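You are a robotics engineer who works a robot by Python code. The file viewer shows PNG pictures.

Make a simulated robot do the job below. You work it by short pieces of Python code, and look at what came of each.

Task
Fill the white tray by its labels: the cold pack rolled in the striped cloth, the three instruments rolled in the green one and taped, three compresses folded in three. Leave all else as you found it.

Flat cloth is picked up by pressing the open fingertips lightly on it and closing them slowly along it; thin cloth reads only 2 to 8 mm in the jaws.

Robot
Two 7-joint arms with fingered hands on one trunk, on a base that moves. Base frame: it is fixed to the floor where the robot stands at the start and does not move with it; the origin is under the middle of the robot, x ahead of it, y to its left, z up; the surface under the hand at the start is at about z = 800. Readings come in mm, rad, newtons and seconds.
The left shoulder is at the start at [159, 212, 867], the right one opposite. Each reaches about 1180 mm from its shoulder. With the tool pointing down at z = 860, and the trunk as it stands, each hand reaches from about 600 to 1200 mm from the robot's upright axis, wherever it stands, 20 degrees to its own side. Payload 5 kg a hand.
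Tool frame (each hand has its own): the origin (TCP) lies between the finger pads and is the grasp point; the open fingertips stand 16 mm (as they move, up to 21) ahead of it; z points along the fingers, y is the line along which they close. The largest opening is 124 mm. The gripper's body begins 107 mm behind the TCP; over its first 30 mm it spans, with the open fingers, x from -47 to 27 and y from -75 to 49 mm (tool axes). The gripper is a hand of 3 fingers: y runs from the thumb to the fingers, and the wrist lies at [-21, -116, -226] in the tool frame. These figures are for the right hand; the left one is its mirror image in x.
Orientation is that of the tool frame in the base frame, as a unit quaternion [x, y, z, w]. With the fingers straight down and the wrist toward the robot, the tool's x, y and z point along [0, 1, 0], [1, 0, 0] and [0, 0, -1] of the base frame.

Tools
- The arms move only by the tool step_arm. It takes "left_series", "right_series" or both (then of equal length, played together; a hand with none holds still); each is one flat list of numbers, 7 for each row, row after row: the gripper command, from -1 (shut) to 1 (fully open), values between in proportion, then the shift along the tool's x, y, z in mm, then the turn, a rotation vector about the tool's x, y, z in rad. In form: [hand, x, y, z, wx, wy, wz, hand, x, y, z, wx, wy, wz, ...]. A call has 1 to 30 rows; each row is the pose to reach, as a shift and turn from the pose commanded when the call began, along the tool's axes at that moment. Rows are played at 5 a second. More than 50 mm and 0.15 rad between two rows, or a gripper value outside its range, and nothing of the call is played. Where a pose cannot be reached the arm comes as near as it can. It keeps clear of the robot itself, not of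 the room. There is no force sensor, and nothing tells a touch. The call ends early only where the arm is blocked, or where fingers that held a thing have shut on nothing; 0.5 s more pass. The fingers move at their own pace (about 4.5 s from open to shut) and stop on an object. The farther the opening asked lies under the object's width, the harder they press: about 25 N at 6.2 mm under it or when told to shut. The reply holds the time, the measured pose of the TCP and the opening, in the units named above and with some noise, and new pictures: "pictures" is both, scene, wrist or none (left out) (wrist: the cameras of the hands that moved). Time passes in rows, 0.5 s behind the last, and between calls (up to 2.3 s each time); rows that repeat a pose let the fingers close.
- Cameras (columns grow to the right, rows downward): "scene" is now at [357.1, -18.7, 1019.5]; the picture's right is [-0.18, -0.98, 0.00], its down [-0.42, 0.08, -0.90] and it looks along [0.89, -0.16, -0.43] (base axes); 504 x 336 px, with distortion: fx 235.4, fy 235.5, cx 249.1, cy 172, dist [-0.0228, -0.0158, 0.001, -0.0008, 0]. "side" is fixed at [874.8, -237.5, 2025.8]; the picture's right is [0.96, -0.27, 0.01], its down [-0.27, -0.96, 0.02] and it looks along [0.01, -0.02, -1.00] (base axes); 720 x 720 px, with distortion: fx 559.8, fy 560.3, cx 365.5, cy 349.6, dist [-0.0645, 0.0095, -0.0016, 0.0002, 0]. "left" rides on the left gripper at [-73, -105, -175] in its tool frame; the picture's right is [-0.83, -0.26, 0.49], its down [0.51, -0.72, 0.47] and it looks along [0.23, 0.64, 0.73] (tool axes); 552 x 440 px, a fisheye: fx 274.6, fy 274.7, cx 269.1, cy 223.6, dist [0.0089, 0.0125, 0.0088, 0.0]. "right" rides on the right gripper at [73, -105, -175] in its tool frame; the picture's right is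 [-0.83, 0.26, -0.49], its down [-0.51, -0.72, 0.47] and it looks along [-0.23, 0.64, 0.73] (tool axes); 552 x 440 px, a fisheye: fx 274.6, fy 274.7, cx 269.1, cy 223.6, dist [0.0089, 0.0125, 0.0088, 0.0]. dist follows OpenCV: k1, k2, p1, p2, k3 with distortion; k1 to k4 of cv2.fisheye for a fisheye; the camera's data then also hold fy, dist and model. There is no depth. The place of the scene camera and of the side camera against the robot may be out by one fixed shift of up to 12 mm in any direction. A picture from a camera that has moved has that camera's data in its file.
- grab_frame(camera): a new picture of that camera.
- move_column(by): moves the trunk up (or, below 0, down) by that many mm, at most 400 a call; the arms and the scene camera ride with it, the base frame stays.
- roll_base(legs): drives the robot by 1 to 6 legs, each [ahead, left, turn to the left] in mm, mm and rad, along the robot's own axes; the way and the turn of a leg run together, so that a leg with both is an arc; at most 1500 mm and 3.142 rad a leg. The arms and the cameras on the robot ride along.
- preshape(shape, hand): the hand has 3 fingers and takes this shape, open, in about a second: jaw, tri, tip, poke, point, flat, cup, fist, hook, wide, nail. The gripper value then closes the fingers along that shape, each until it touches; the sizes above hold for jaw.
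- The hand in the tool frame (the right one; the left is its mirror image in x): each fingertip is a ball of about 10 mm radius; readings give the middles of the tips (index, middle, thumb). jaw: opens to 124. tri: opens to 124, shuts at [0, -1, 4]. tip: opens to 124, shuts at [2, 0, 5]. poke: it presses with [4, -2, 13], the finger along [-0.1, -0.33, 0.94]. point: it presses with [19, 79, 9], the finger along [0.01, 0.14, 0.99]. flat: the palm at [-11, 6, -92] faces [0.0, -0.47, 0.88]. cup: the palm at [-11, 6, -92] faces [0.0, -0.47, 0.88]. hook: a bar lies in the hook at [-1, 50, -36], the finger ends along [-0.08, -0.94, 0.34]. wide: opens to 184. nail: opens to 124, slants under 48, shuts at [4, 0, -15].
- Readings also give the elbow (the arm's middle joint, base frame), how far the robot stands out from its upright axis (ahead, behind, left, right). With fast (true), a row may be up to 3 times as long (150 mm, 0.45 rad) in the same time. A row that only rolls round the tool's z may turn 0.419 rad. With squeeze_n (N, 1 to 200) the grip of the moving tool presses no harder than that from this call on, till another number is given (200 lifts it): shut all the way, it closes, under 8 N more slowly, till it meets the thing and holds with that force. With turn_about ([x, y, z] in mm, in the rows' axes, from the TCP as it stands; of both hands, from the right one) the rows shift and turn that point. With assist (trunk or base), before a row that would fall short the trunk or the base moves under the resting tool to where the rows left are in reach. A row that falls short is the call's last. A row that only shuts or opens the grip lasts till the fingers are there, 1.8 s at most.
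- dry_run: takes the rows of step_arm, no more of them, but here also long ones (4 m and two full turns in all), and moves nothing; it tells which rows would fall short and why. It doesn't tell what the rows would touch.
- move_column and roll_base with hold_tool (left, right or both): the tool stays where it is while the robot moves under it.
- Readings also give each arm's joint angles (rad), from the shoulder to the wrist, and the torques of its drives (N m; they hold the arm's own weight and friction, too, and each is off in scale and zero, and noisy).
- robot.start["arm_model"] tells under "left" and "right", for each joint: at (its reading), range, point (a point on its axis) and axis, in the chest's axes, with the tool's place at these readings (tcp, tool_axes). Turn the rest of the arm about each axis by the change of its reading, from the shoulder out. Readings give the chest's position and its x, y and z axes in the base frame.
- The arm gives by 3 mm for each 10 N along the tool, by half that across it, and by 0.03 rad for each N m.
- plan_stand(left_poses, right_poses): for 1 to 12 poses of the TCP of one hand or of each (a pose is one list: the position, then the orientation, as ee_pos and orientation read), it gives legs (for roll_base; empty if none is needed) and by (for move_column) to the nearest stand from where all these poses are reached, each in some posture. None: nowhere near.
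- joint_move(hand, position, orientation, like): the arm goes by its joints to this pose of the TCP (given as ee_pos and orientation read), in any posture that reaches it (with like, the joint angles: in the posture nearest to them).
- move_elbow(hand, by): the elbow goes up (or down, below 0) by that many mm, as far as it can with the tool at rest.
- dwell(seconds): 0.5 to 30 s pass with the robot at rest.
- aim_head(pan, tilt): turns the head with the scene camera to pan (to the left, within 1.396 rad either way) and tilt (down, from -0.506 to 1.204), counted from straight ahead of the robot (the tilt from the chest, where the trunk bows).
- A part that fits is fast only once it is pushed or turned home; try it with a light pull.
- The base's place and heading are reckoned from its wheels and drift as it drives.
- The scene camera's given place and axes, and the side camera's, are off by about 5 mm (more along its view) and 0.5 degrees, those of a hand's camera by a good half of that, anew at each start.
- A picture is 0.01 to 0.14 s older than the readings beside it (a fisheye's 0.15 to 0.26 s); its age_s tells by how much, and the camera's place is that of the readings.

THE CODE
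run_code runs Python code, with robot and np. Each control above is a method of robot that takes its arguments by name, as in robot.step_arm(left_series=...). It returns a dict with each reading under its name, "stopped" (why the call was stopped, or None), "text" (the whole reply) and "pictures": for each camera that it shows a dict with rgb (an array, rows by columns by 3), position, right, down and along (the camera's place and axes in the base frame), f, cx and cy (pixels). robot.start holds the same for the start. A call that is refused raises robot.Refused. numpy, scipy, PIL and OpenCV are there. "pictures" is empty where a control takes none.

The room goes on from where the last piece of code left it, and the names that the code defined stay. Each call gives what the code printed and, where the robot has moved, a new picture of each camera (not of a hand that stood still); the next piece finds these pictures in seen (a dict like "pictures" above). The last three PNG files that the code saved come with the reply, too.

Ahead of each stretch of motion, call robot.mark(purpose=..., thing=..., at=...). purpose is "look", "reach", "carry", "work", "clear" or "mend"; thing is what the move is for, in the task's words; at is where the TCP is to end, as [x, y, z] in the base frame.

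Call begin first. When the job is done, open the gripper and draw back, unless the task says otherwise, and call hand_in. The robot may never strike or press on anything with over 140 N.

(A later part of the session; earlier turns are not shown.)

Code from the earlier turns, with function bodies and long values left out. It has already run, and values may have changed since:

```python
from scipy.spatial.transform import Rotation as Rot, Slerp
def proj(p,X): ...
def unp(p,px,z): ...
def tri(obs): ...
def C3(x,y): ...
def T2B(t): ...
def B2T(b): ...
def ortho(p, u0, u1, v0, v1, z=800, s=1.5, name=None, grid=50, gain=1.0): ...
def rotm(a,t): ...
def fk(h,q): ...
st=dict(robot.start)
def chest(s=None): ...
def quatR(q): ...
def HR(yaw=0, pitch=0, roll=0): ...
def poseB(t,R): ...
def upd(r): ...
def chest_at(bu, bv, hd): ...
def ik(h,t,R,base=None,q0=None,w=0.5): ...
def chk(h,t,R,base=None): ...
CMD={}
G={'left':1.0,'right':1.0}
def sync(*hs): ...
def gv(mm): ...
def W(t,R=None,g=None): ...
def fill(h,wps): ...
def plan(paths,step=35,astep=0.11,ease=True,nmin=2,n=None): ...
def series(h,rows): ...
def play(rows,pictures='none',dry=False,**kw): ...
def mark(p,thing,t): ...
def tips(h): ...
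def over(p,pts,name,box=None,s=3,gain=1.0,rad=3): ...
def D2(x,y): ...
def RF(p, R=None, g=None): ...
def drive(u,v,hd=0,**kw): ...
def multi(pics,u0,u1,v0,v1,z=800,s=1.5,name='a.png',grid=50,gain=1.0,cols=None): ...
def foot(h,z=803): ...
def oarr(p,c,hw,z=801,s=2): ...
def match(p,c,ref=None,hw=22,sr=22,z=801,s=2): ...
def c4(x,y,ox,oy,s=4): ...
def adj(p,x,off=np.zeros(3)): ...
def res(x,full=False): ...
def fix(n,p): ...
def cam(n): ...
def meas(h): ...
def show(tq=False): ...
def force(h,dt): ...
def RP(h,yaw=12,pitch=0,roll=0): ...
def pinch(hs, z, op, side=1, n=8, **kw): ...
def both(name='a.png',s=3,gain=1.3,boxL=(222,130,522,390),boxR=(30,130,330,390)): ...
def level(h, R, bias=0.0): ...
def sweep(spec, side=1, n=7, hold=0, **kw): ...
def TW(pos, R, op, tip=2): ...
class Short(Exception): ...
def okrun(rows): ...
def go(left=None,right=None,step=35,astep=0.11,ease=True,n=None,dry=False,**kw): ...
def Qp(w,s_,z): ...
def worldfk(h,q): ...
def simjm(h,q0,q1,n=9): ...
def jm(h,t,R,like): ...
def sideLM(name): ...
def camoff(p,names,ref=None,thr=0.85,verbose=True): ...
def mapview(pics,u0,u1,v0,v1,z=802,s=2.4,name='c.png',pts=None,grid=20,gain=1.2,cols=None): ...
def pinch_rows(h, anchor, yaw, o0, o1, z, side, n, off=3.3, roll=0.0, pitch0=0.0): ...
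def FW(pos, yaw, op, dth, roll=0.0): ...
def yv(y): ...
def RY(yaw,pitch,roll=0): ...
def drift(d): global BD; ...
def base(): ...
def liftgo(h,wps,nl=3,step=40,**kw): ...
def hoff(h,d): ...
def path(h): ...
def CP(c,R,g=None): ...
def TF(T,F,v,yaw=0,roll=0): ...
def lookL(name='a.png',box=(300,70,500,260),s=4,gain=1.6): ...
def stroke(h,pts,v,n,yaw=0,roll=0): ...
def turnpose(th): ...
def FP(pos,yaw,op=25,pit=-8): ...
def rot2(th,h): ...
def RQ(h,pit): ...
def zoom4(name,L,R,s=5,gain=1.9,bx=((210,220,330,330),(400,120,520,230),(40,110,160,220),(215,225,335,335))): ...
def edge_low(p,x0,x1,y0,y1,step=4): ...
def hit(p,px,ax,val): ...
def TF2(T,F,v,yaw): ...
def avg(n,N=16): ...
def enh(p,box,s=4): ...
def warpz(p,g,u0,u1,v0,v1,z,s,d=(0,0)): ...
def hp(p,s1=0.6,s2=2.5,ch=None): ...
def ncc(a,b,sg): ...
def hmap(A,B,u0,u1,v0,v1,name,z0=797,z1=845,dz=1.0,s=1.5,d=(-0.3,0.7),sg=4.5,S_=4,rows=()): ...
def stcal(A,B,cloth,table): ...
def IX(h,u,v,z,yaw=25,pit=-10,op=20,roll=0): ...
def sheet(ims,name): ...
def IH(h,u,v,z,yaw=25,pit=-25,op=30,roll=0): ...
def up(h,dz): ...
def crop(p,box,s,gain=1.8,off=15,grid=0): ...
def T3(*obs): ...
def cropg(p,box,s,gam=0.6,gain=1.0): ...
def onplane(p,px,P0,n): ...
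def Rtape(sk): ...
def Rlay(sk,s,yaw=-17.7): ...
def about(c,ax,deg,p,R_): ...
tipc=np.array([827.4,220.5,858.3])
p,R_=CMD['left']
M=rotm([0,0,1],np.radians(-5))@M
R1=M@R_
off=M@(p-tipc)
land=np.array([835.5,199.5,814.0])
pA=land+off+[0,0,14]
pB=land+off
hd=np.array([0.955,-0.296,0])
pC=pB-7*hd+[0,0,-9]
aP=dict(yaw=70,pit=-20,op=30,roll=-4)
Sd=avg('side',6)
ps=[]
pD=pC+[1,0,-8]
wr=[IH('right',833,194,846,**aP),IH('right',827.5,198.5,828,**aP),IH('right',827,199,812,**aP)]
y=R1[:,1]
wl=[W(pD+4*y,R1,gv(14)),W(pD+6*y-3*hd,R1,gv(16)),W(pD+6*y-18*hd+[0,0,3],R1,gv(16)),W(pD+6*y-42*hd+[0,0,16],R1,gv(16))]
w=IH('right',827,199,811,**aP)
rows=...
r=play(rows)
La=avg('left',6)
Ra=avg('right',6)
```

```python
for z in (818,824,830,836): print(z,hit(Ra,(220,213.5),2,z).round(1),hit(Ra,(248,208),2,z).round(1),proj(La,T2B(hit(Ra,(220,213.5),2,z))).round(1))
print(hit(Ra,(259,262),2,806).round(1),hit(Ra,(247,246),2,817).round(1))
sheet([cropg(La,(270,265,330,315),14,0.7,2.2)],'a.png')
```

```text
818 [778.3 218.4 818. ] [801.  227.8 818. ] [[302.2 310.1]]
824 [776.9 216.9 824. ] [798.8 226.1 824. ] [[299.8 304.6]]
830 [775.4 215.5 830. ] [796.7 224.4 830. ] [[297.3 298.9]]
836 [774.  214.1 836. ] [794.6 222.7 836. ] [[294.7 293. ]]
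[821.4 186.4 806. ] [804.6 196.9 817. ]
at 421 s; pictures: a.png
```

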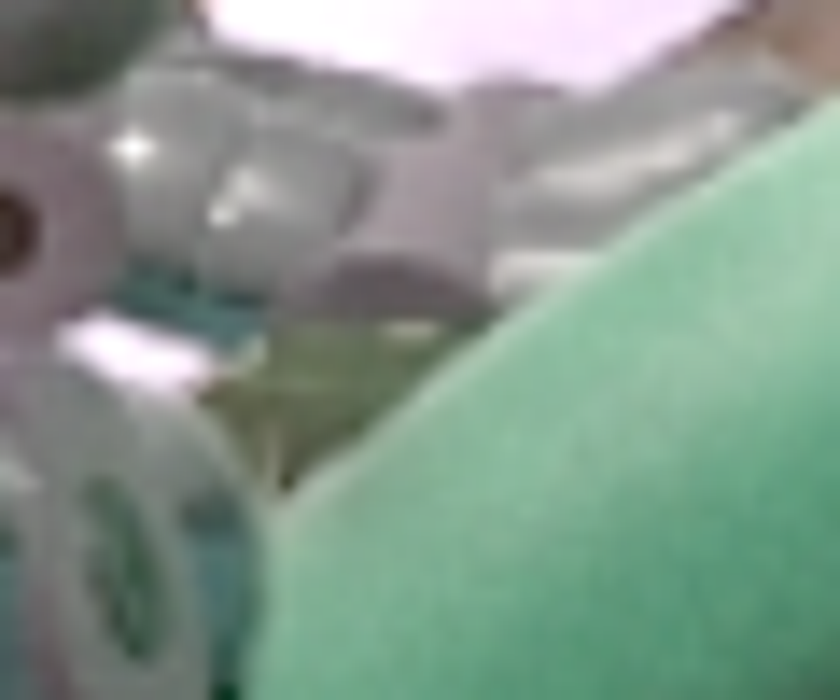

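```python
p,R_=CMD['left']
mid2=Slerp([0,1],Rot.from_matrix([R_,HR(-45,10)]))([0.3,0.65]).as_matrix()
wl=[W(p+[-8,18,22],R_,gv(22)),W([750,300,905],mid2[0],gv(36)),W([765,350,910],mid2[1],gv(50)),W([780,380,905],HR(-45,10),gv(60))]
w0=IH('right',827,199,811,**aP)
wr=[w0,IH('right',826,200,834,**aP),IH('right',810,208,852,**aP),IH('right',801,213,846,**aP)]
mark('clear','tape',wl[-1][0])
go(left=wl,right=wr,step=26)
La=avg('left',8);Ra=avg('right',8)
sheet([crop(La,(240,120,420,300),4.5,1.8,5,20),crop(Ra,(170,160,340,330),4.7,2.0,5,20)],'a.png')
ps=[]
for q in (La,Ra):
    A=dict(q);A['rgb']=np.clip((q['rgb']-10)*1.9,0,255).astype(np.uint8);ps.append(A)
mapview(ps,730,880,100,290,z=816,s=4.2,name='c.png',gain=1.0,cols=2,grid=10)
```

```text
Traceback (most recent call last):
  File "code186", line 7, in <module>
    go(left=wl,right=wr,step=26)
    ~~^^^^^^^^^^^^^^^^^^^^^^^^^^
  File "code36", line 11, in go
    if not ok: raise Short(t)
               ^^^^^^^^^^^^^^
Short: left hand would fall short: row 3, 4, 5, 6, 7, 8, 9, 10, 11, 12 (row 3: joint 4 at its end (1 is at the shoulder); short by 12.0 mm and 0.052 rad; another posture of the arm reaches the last pose; with assist the robot looks for a place from which the rows are in reach)
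at 421 s; pictures: scene, side
```

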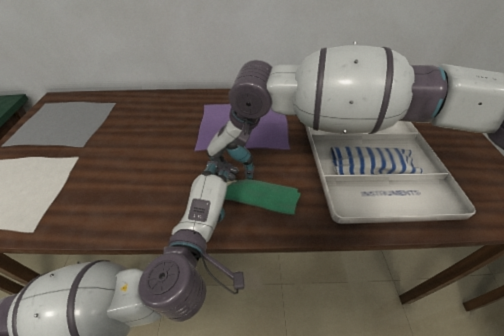

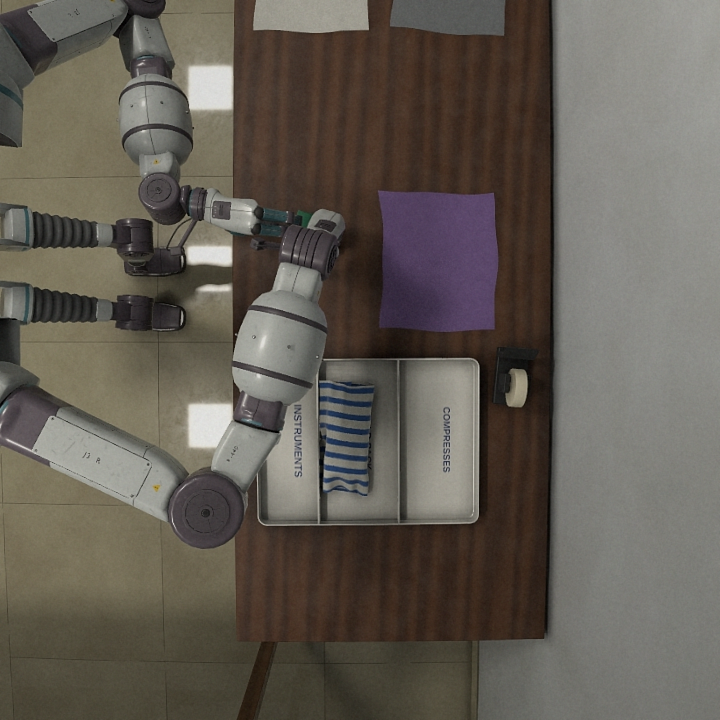

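```python
mid2=Slerp([0,1],Rot.from_matrix([R_,HR(-50,12)]))([0.1,0.38,0.7]).as_matrix()
wl=[W([762,262,862],mid2[0],gv(22)),W([795,325,868],mid2[1],gv(36)),W([840,370,880],mid2[2],gv(50)),W([870,390,895],HR(-50,12),gv(60))]
wr=[w0,IH('right',826,200,830,**aP),IH('right',812,207,852,**aP),IH('right',801,213,848,**aP)]
go(left=wl,right=wr,dry=True)
mark('clear','tape',wl[-1][0])
go(left=wl,right=wr,step=26)
print(st['left_joint angles'],B2T(st['left_elbow']))
La=avg('left',8);Ra=avg('right',8)
sheet([crop(La,(300,100,500,300),4,1.8,5,20),crop(Ra,(170,160,340,330),4.7,2.0,5,20)],'a.png')
ps=[]
for q in (La,Ra):
    A=dict(q);A['rgb']=np.clip((q['rgb']-10)*1.9,0,255).astype(np.uint8);ps.append(A)
mapview(ps,730,880,100,290,z=816,s=4.2,name='c.png',gain=1.0,cols=2,grid=10)
```

```text
dry 11 every row is in reach
[1.854, 1.203, -1.445, 1.995, 1.525, -0.644, -0.127] [ 441.7  813.6 1125.8]
at 424 s; pictures: scene, right, left, side, a.png, c.png
```

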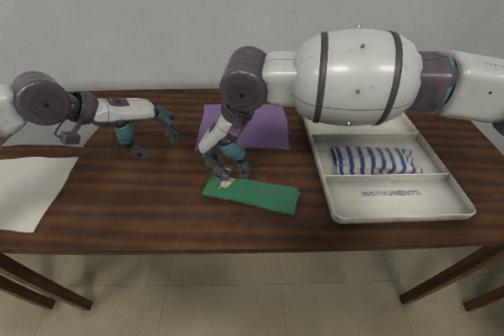

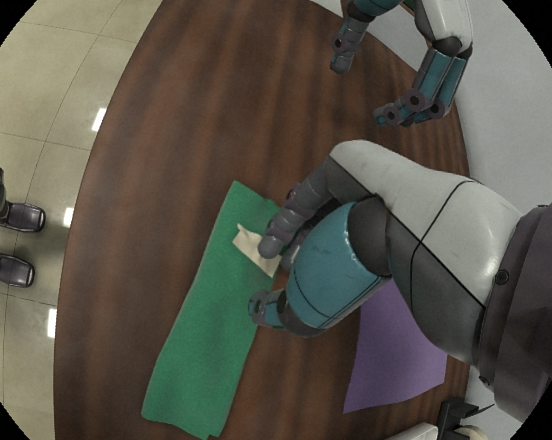

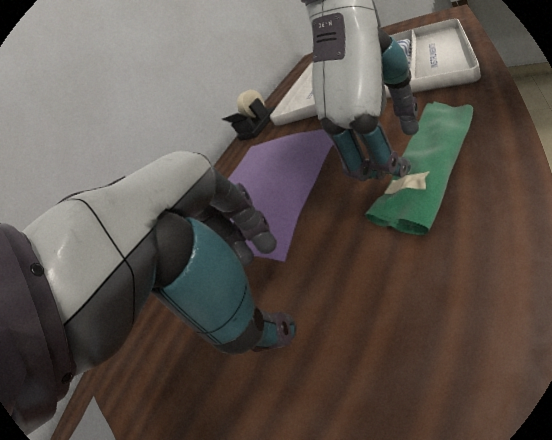

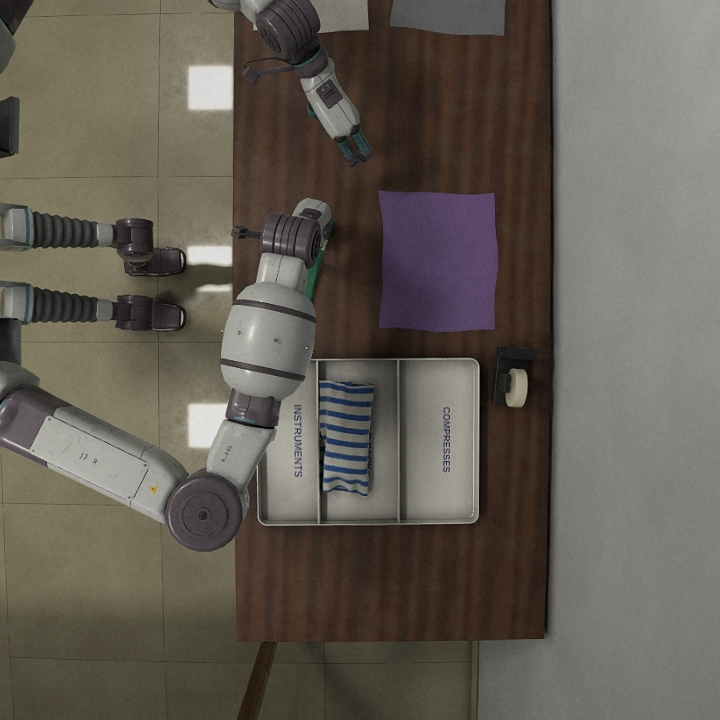

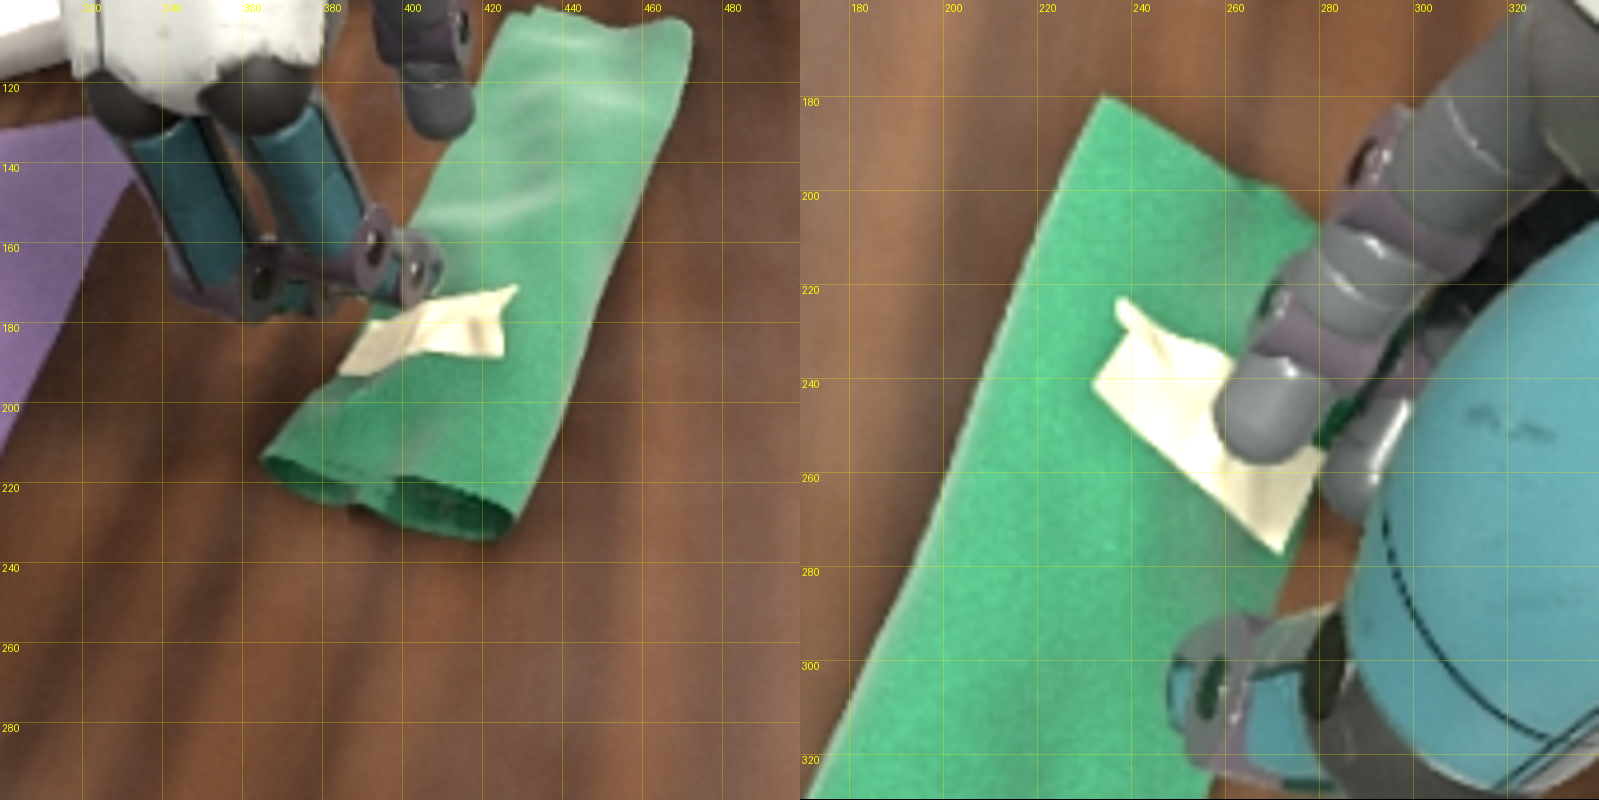

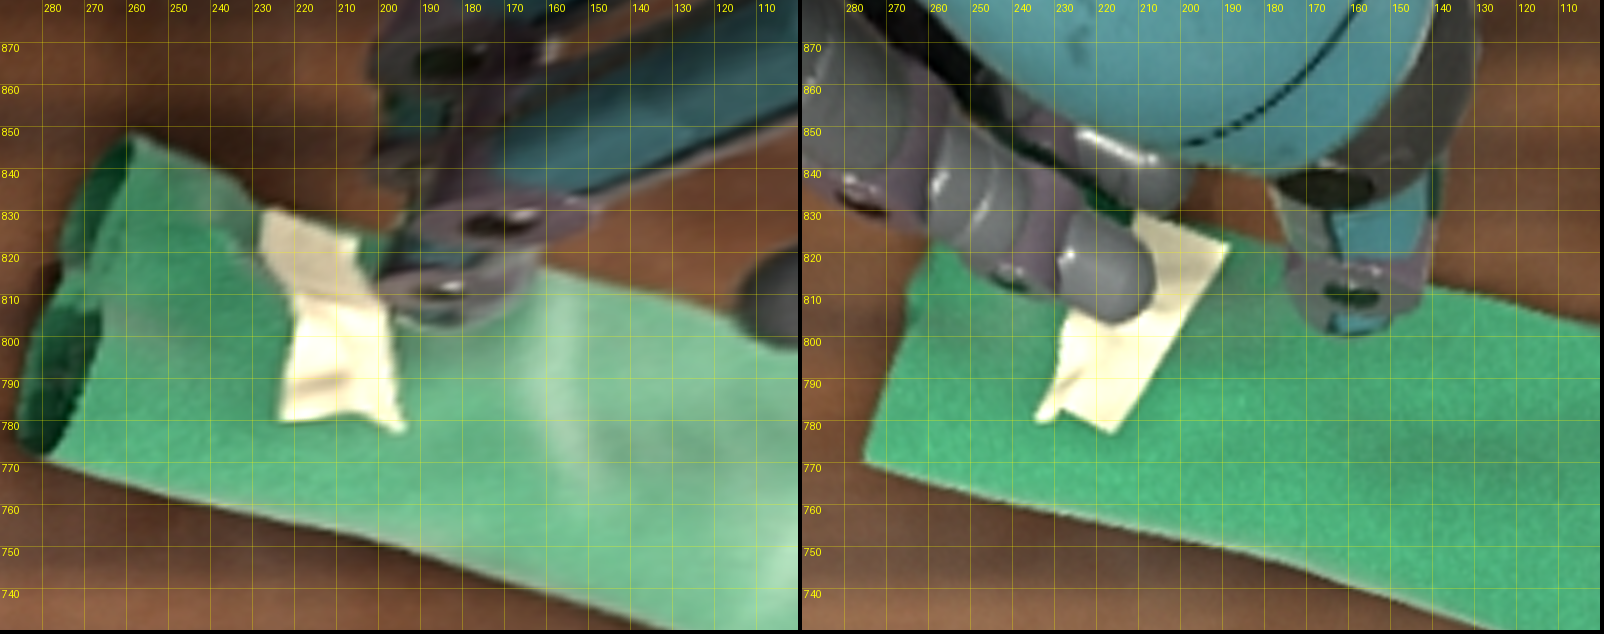

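```python
aP2=dict(yaw=67,pit=-20,op=30,roll=1)
wr=[IH('right',789,219,846,**aP2),IH('right',786,220,832,**aP2),IH('right',785,220,822,**aP2)]
mark('work','tape',wr[-1][0])
go(right=wr,step=8)
show();print(tips('right'))
La=avg('left',16);Ra=avg('right',6)
sheet([crop(La,(340,140,470,260),6.5,1.8,5,20),crop(Ra,(190,180,330,320),5.5,2.0,5,20)],'a.png')
```

```text
left [868.8 390.2 894.6] cmd-err [-1.2  0.2 -0.4] open 57.4 tips [[-9.7, 39.2, 4.3], [16.0, 40.8, 5.0], [-0.5, -40.2, 4.1]] 
right [783.6 198.  839.1] cmd-err [-1.1  1.1  4.2] open 31.2 tips [[7.7, 21.7, 4.1], [-14.9, 22.8, 4.1], [0.1, -25.9, 3.1]] 
t 425.8 base [157.3 163.5  -0.2] stopped None
[[783.8 218.6 828.1]
 [805.  210.7 827.4]
 [773.6 174.6 845. ]]
at 426 s; pictures: scene, right, side, a.png
```

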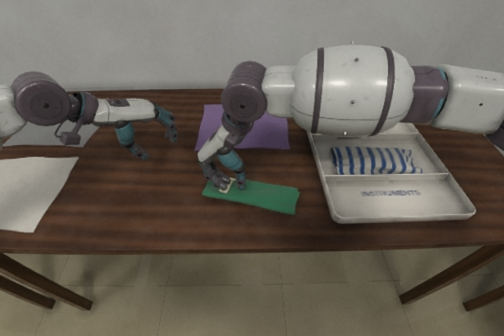

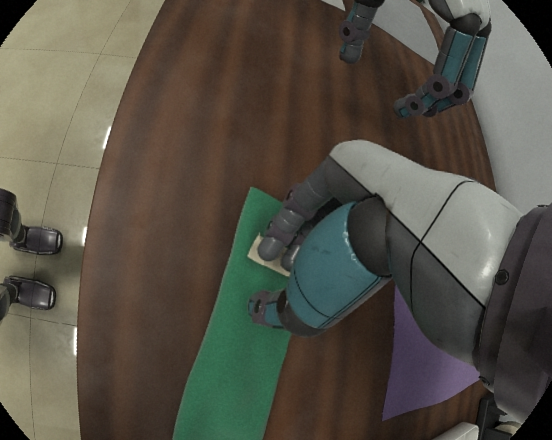

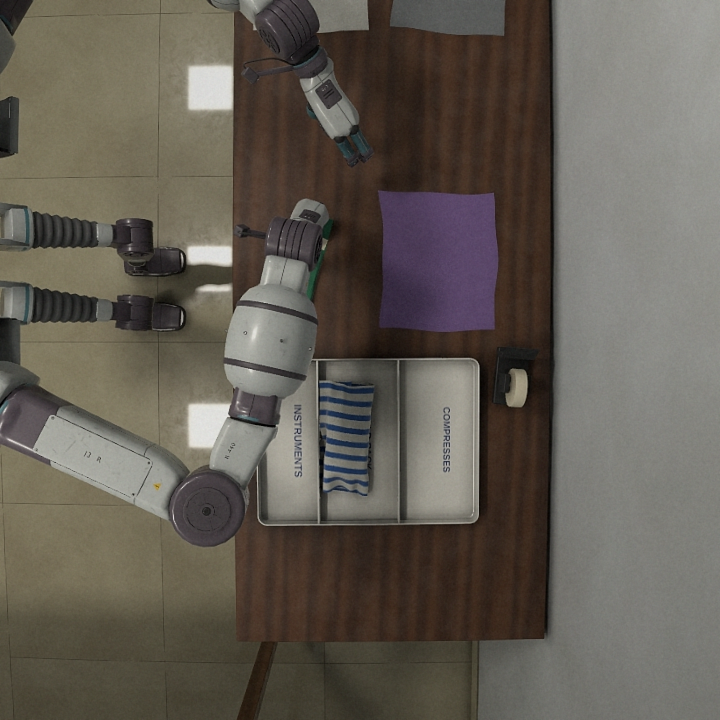

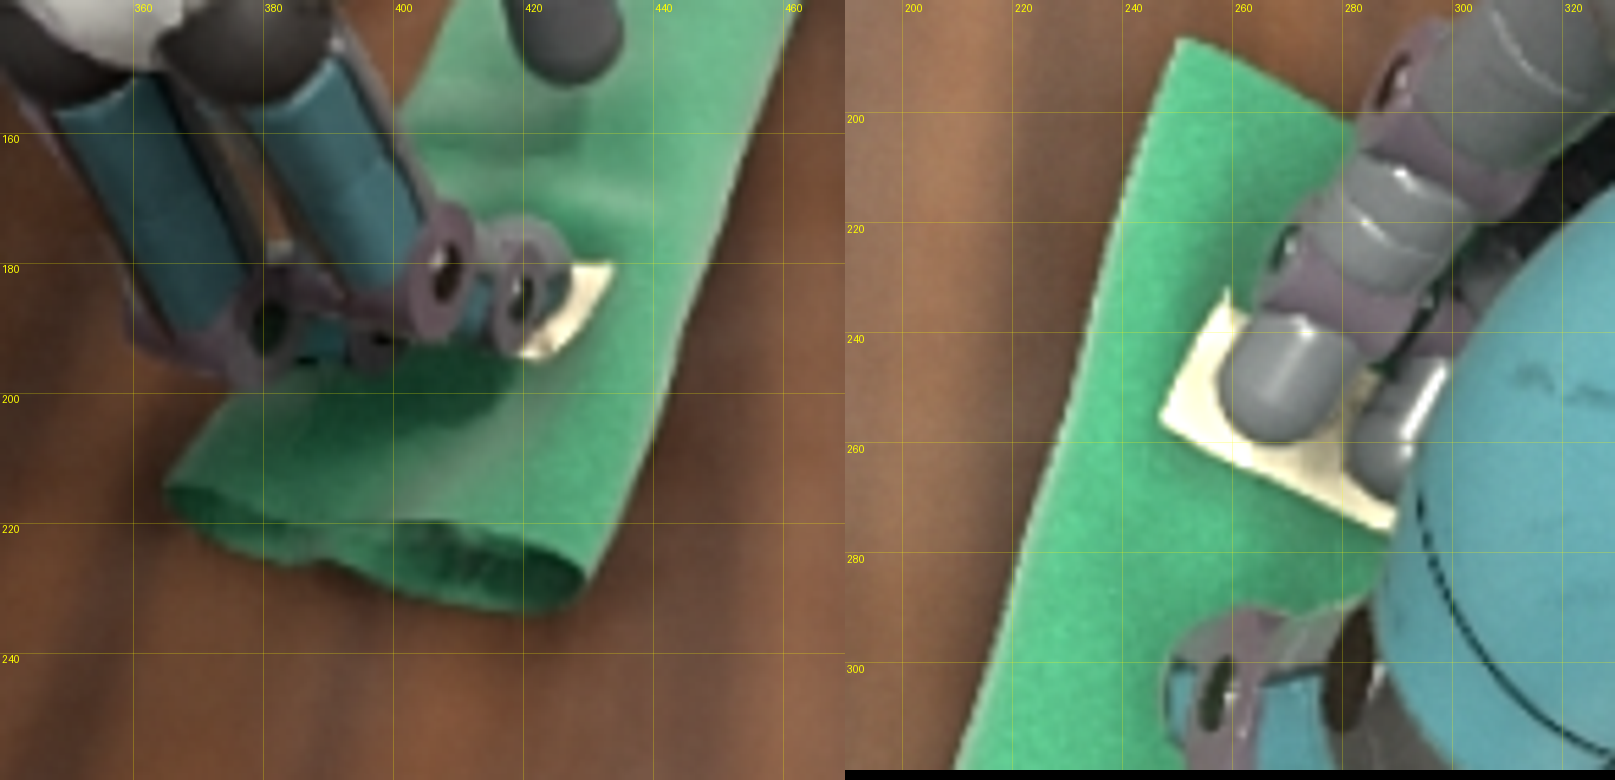

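```python
Rg=HR(-17,0)
wr=[IH('right',785,220,846,**aP2),W([782,180,885],HR(40,-12),gv(60)),W([781,160,895],HR(5,-3),gv(90)),W([781,158,885],Rg,gv(108))]
go(right=wr,dry=True)
mark('reach','instruments rolled in the green cloth',[781,158,816])
go(right=wr,step=30)
La=avg('left',24);Ra=avg('right',10);Sd=avg('side',10);Sc=avg('scene',10)
sheet([cropg(La,(350,140,470,250),7.5,0.75,1.9),crop(Ra,(150,130,330,330),4.2,2.0,5,20)],'a.png')
ps=[]
for q in (La,Ra):
    A=dict(q);A['rgb']=np.clip((q['rgb']-10)*1.9,0,255).astype(np.uint8);ps.append(A)
mapview(ps,700,880,0,300,z=814,s=2.7,name='c.png',gain=1.0,cols=2,grid=20)
```

```text
dry 16 every row is in reach
at 430 s; pictures: scene, right, side, a.png, c.png
```

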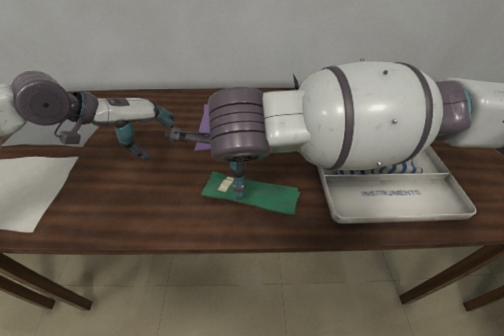

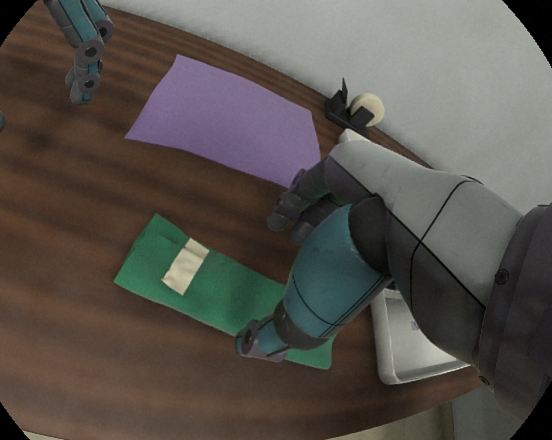

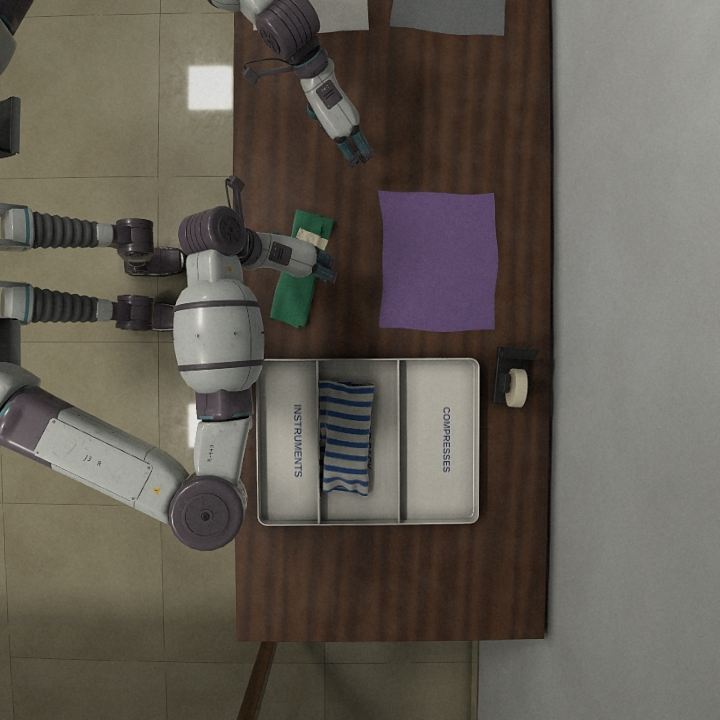

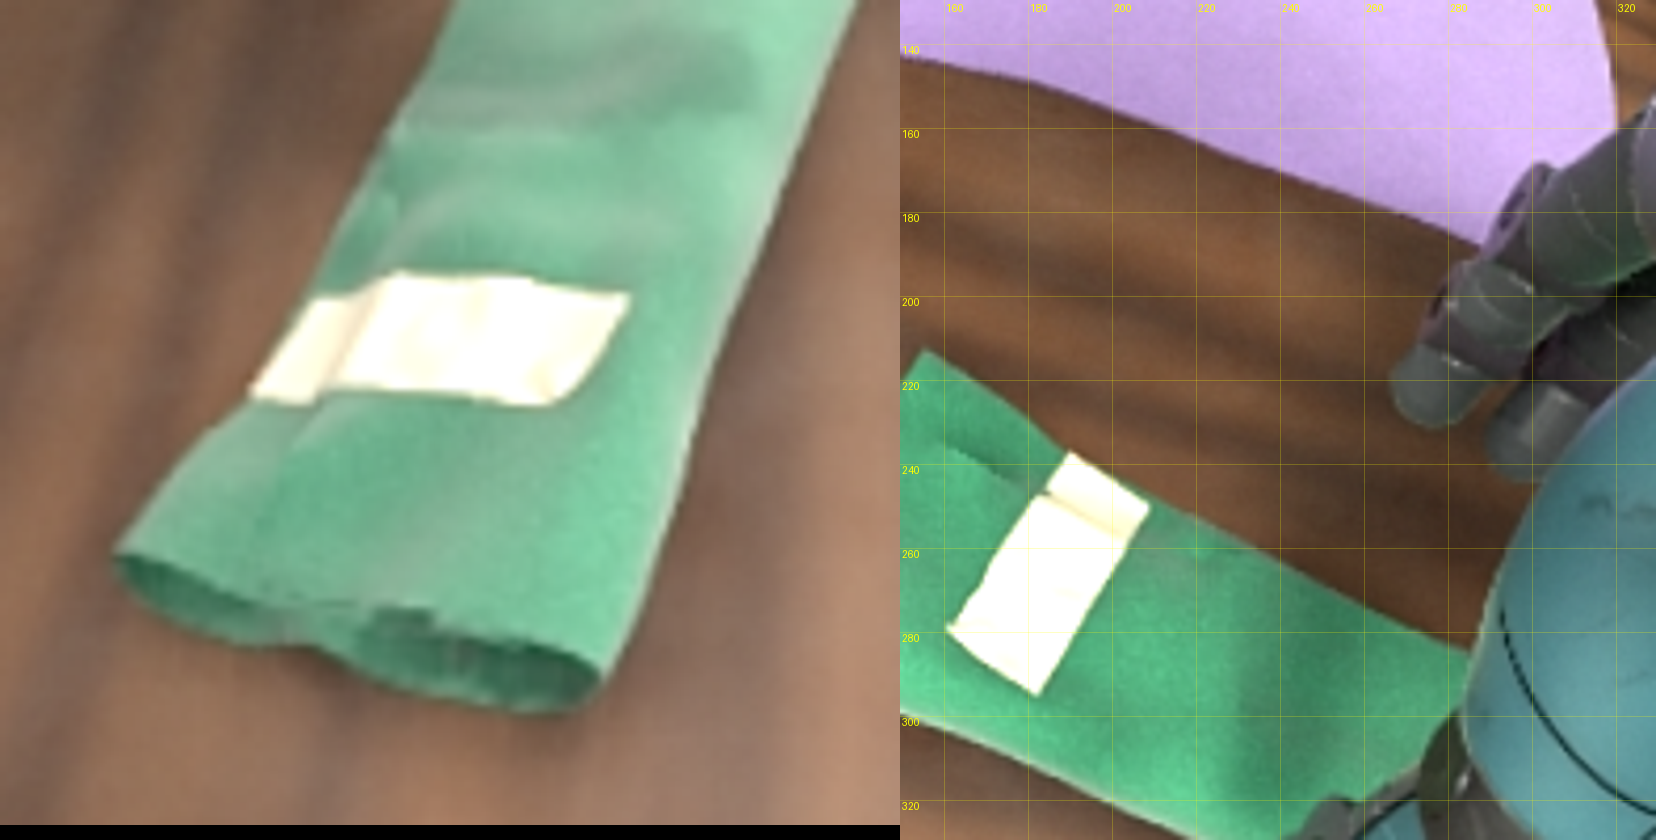

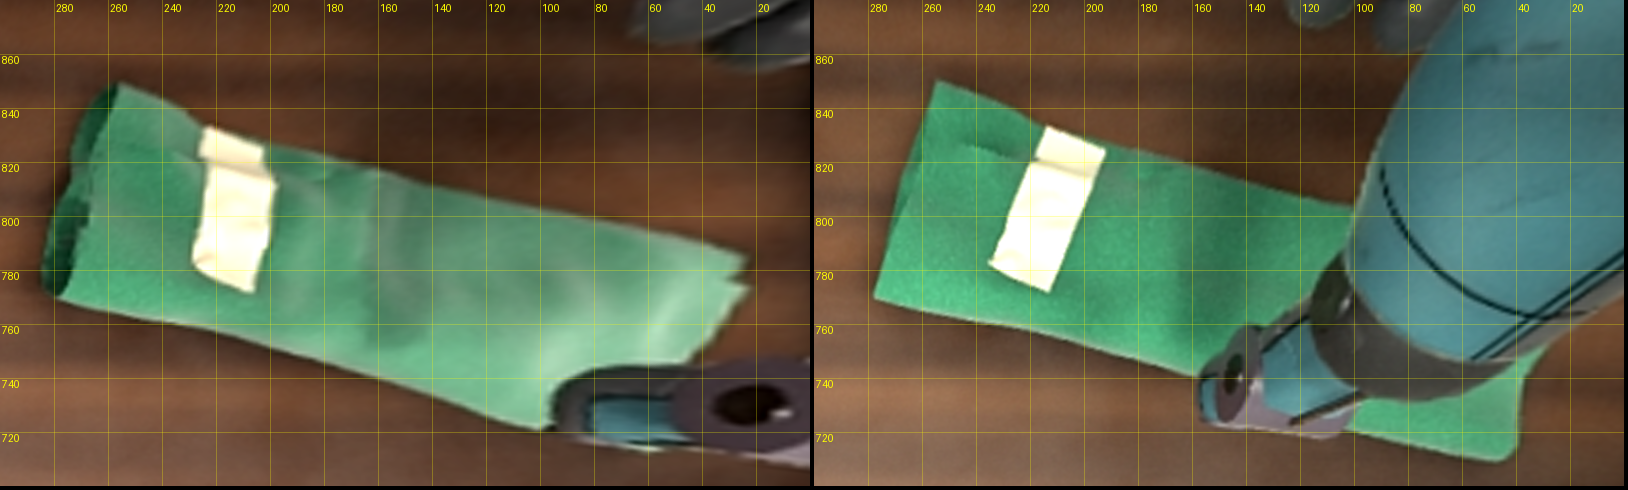

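```python
c=np.array([779,158,818.5])
go(right=[W(c+[0,0,25],Rg,gv(102)),W(c,Rg,gv(94))],step=18)
show();print(tips('right'))
mark('reach','instruments rolled in the green cloth',c)
hd=np.array([np.cos(np.radians(17)),-np.sin(np.radians(17)),0])
rows=[(c+hd*min(i,5)*1.0,Rg,gv(max(94-8*i,10))) for i in range(1,12)]
r=play({'right':rows+[rows[-1]]},squeeze_n=8)
show();print(tips('right'))
La=avg('left',8);Ra=avg('right',8)
sheet([crop(La,(330,90,490,250),5.2,1.8,5,20),crop(Ra,(110,170,360,400),3.6,2.0,5,20)],'a.png')
```

```text
left [869.2 389.8 894.3] cmd-err [-0.8 -0.2 -0.7] open 57.4 tips [[-9.7, 39.2, 4.3], [16.0, 40.8, 5.0], [-0.5, -40.2, 4.1]] 
right [778.5 157.9 820.3] cmd-err [-0.5 -0.1  1.8] open 88.2 tips [[7.8, 48.5, 5.7], [-16.0, 55.4, 5.3], [-0.1, -46.1, 4.6]] 
t 431.5 base [157.3 163.5  -0.2] stopped None
[[827.2 151.3 814.9]
 [826.9 126.5 815.3]
 [734.4 171.2 815.5]]
left [869.1 390.  894.1] cmd-err [-0.9  0.  -0.9] open 57.4 tips [[-9.7, 39.2, 4.3], [16.0, 40.8, 5.0], [-0.5, -40.2, 4.1]] 
right [782.5 157.1 820.7] cmd-err [-1.3  0.5  2.2] open 48.3 tips [[8.3, 33.2, 5.1], [-14.4, 35.8, 5.0], [-0.6, -31.1, 2.8]] 
t 435.4 base [157.3 163.5  -0.2] stopped None
[[816.7 155.4 815.6]
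 [812.6 133.  815.7]
 [752.5 165.5 818. ]]
at 438 s; pictures: scene, right, side, a.png
```

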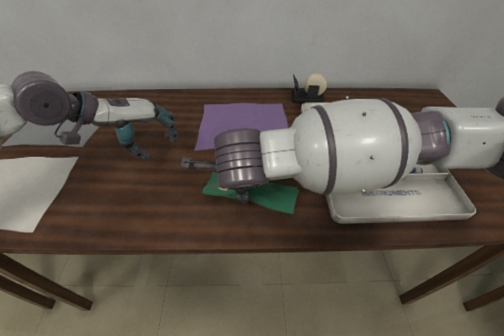

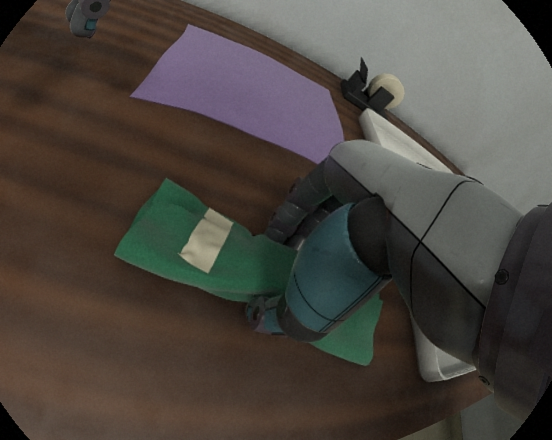

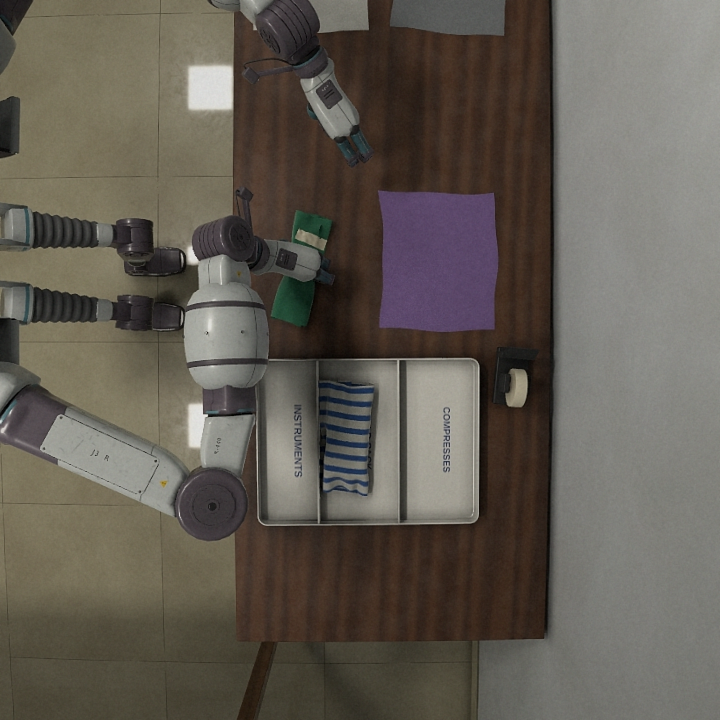

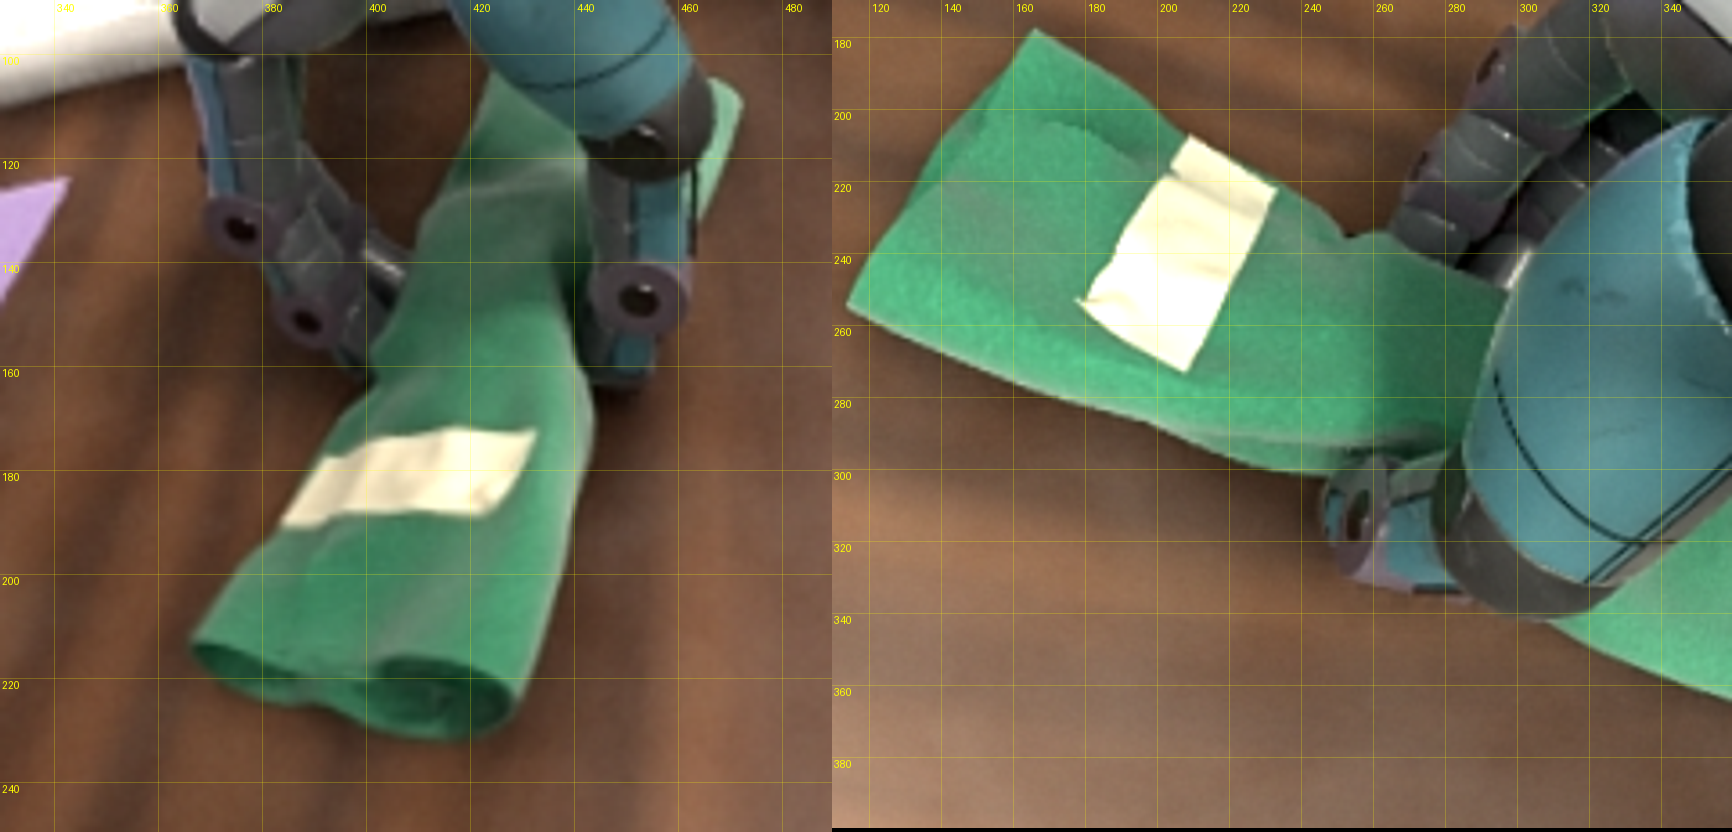

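```python
p,R_=CMD['right'];g=G['right']
mark('carry','instruments rolled in the green cloth',[750,-229,825])
r=play({'right':[(p+[0,0,z],R_,g) for z in (4,11,20,30,38)]});print(r['stopped'])
show();print(tips('right'))
La=avg('left',12);Ra=avg('right',8);Sc=avg('scene',8)
sheet([crop(La,(330,60,510,250),4.4,1.8,5,20),crop(Ra,(110,170,420,420),3.2,2.0,5,20)],'a.png')
sheet([crop(Sc,(180,140,330,230),7,1.6,5)],'b.png')
```

```text
STOP stopped in row 5 (right hand): the held thing left the tool; the commanded pose is now the measured one t: 439.3
left_ee_pos: [935.5, 144.0, 890.7]
left_orientation: [0.971, 0.213, 0.024, 0.102]
left_opening: 57.4
left_shape: jaw
left_fingertips: [[-9.7, 39.2, 4.3], [16.0, 40.8, 5.0], [-0.5, -40.2, 4.1]]
left_joint angles: [1.873, 1.203, -1.468, 1.997, 1.525, -0.637, -0.122]
left_joint torques: [29.22, 5.99, 17.16, 2.79, 0.31, 1.54, -0.04]
left_elbow: [644.0, 666.1, 1128.0]
right_ee_pos: [793.6, -61.6, 854.0]
right_orientation: [0.876, 0.483, 0.001, -0.001]
right_opening: 28.5
right_shape: jaw
right_fingertips: [[9.4, 21.7, 5.5], [-14.9, 27.9, 5.0], [0.9, -21.7, 3.5]]
right_joint angles: [1.984, 0.581, -1.66, 2.203, 0.773, -1.728, 1.895]
right_joint torques: [34.01, 1.52, 17.53, 1.44, -1.12, -0.46, -0.26]
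right_elbow: [558.1, -441.0, 1114.9]
right joints allow a turn about the tool's z of: [1.047, -4.712]
trunk travel left (down, up): [-369.0, 195.0]
robot x, y, heading: [193.0, 120.3, -0.274]
stands out: [770.0, 280.0, 730.0, 520.0]
chest position: [261.3, 102.8, 1185.3]
chest axes: [[0.8208, -0.2286, -0.5235], [0.2684, 0.9633, 0.0001], [0.5042, -0.1406, 0.852]]
head pan, tilt: [0.002, 0.848]
stopped in row 5 (right hand): the held thing left the tool; the commanded pose is now the measured one
stopped in row 5 (right hand): the held thing left the tool; the commanded pose is now the measured one
left [869.4 389.9 894. ] cmd-err [-0.6 -0.1 -1. ] open 57.4 tips [[-9.7, 39.2, 4.3], [16.0, 40.8, 5.0], [-0.5, -40.2, 4.1]] 
right [782.4 156.6 857.1] cmd-err [0. 0. 0.] open 28.5 tips [[9.4, 21.7, 5.5], [-14.9, 27.9, 5.0], [0.9, -21.7, 3.5]] 
t 439.3 base [157.3 163.5  -0.2] stopped stopped in row 5 (right hand): the held thing left the tool; the commanded pose is now the measured one
[[805.9 159.4 851.7]
 [804.8 134.3 852.1]
 [761.9 163.7 853.7]]
at 440 s; pictures: scene, right, side, a.png, b.png
```

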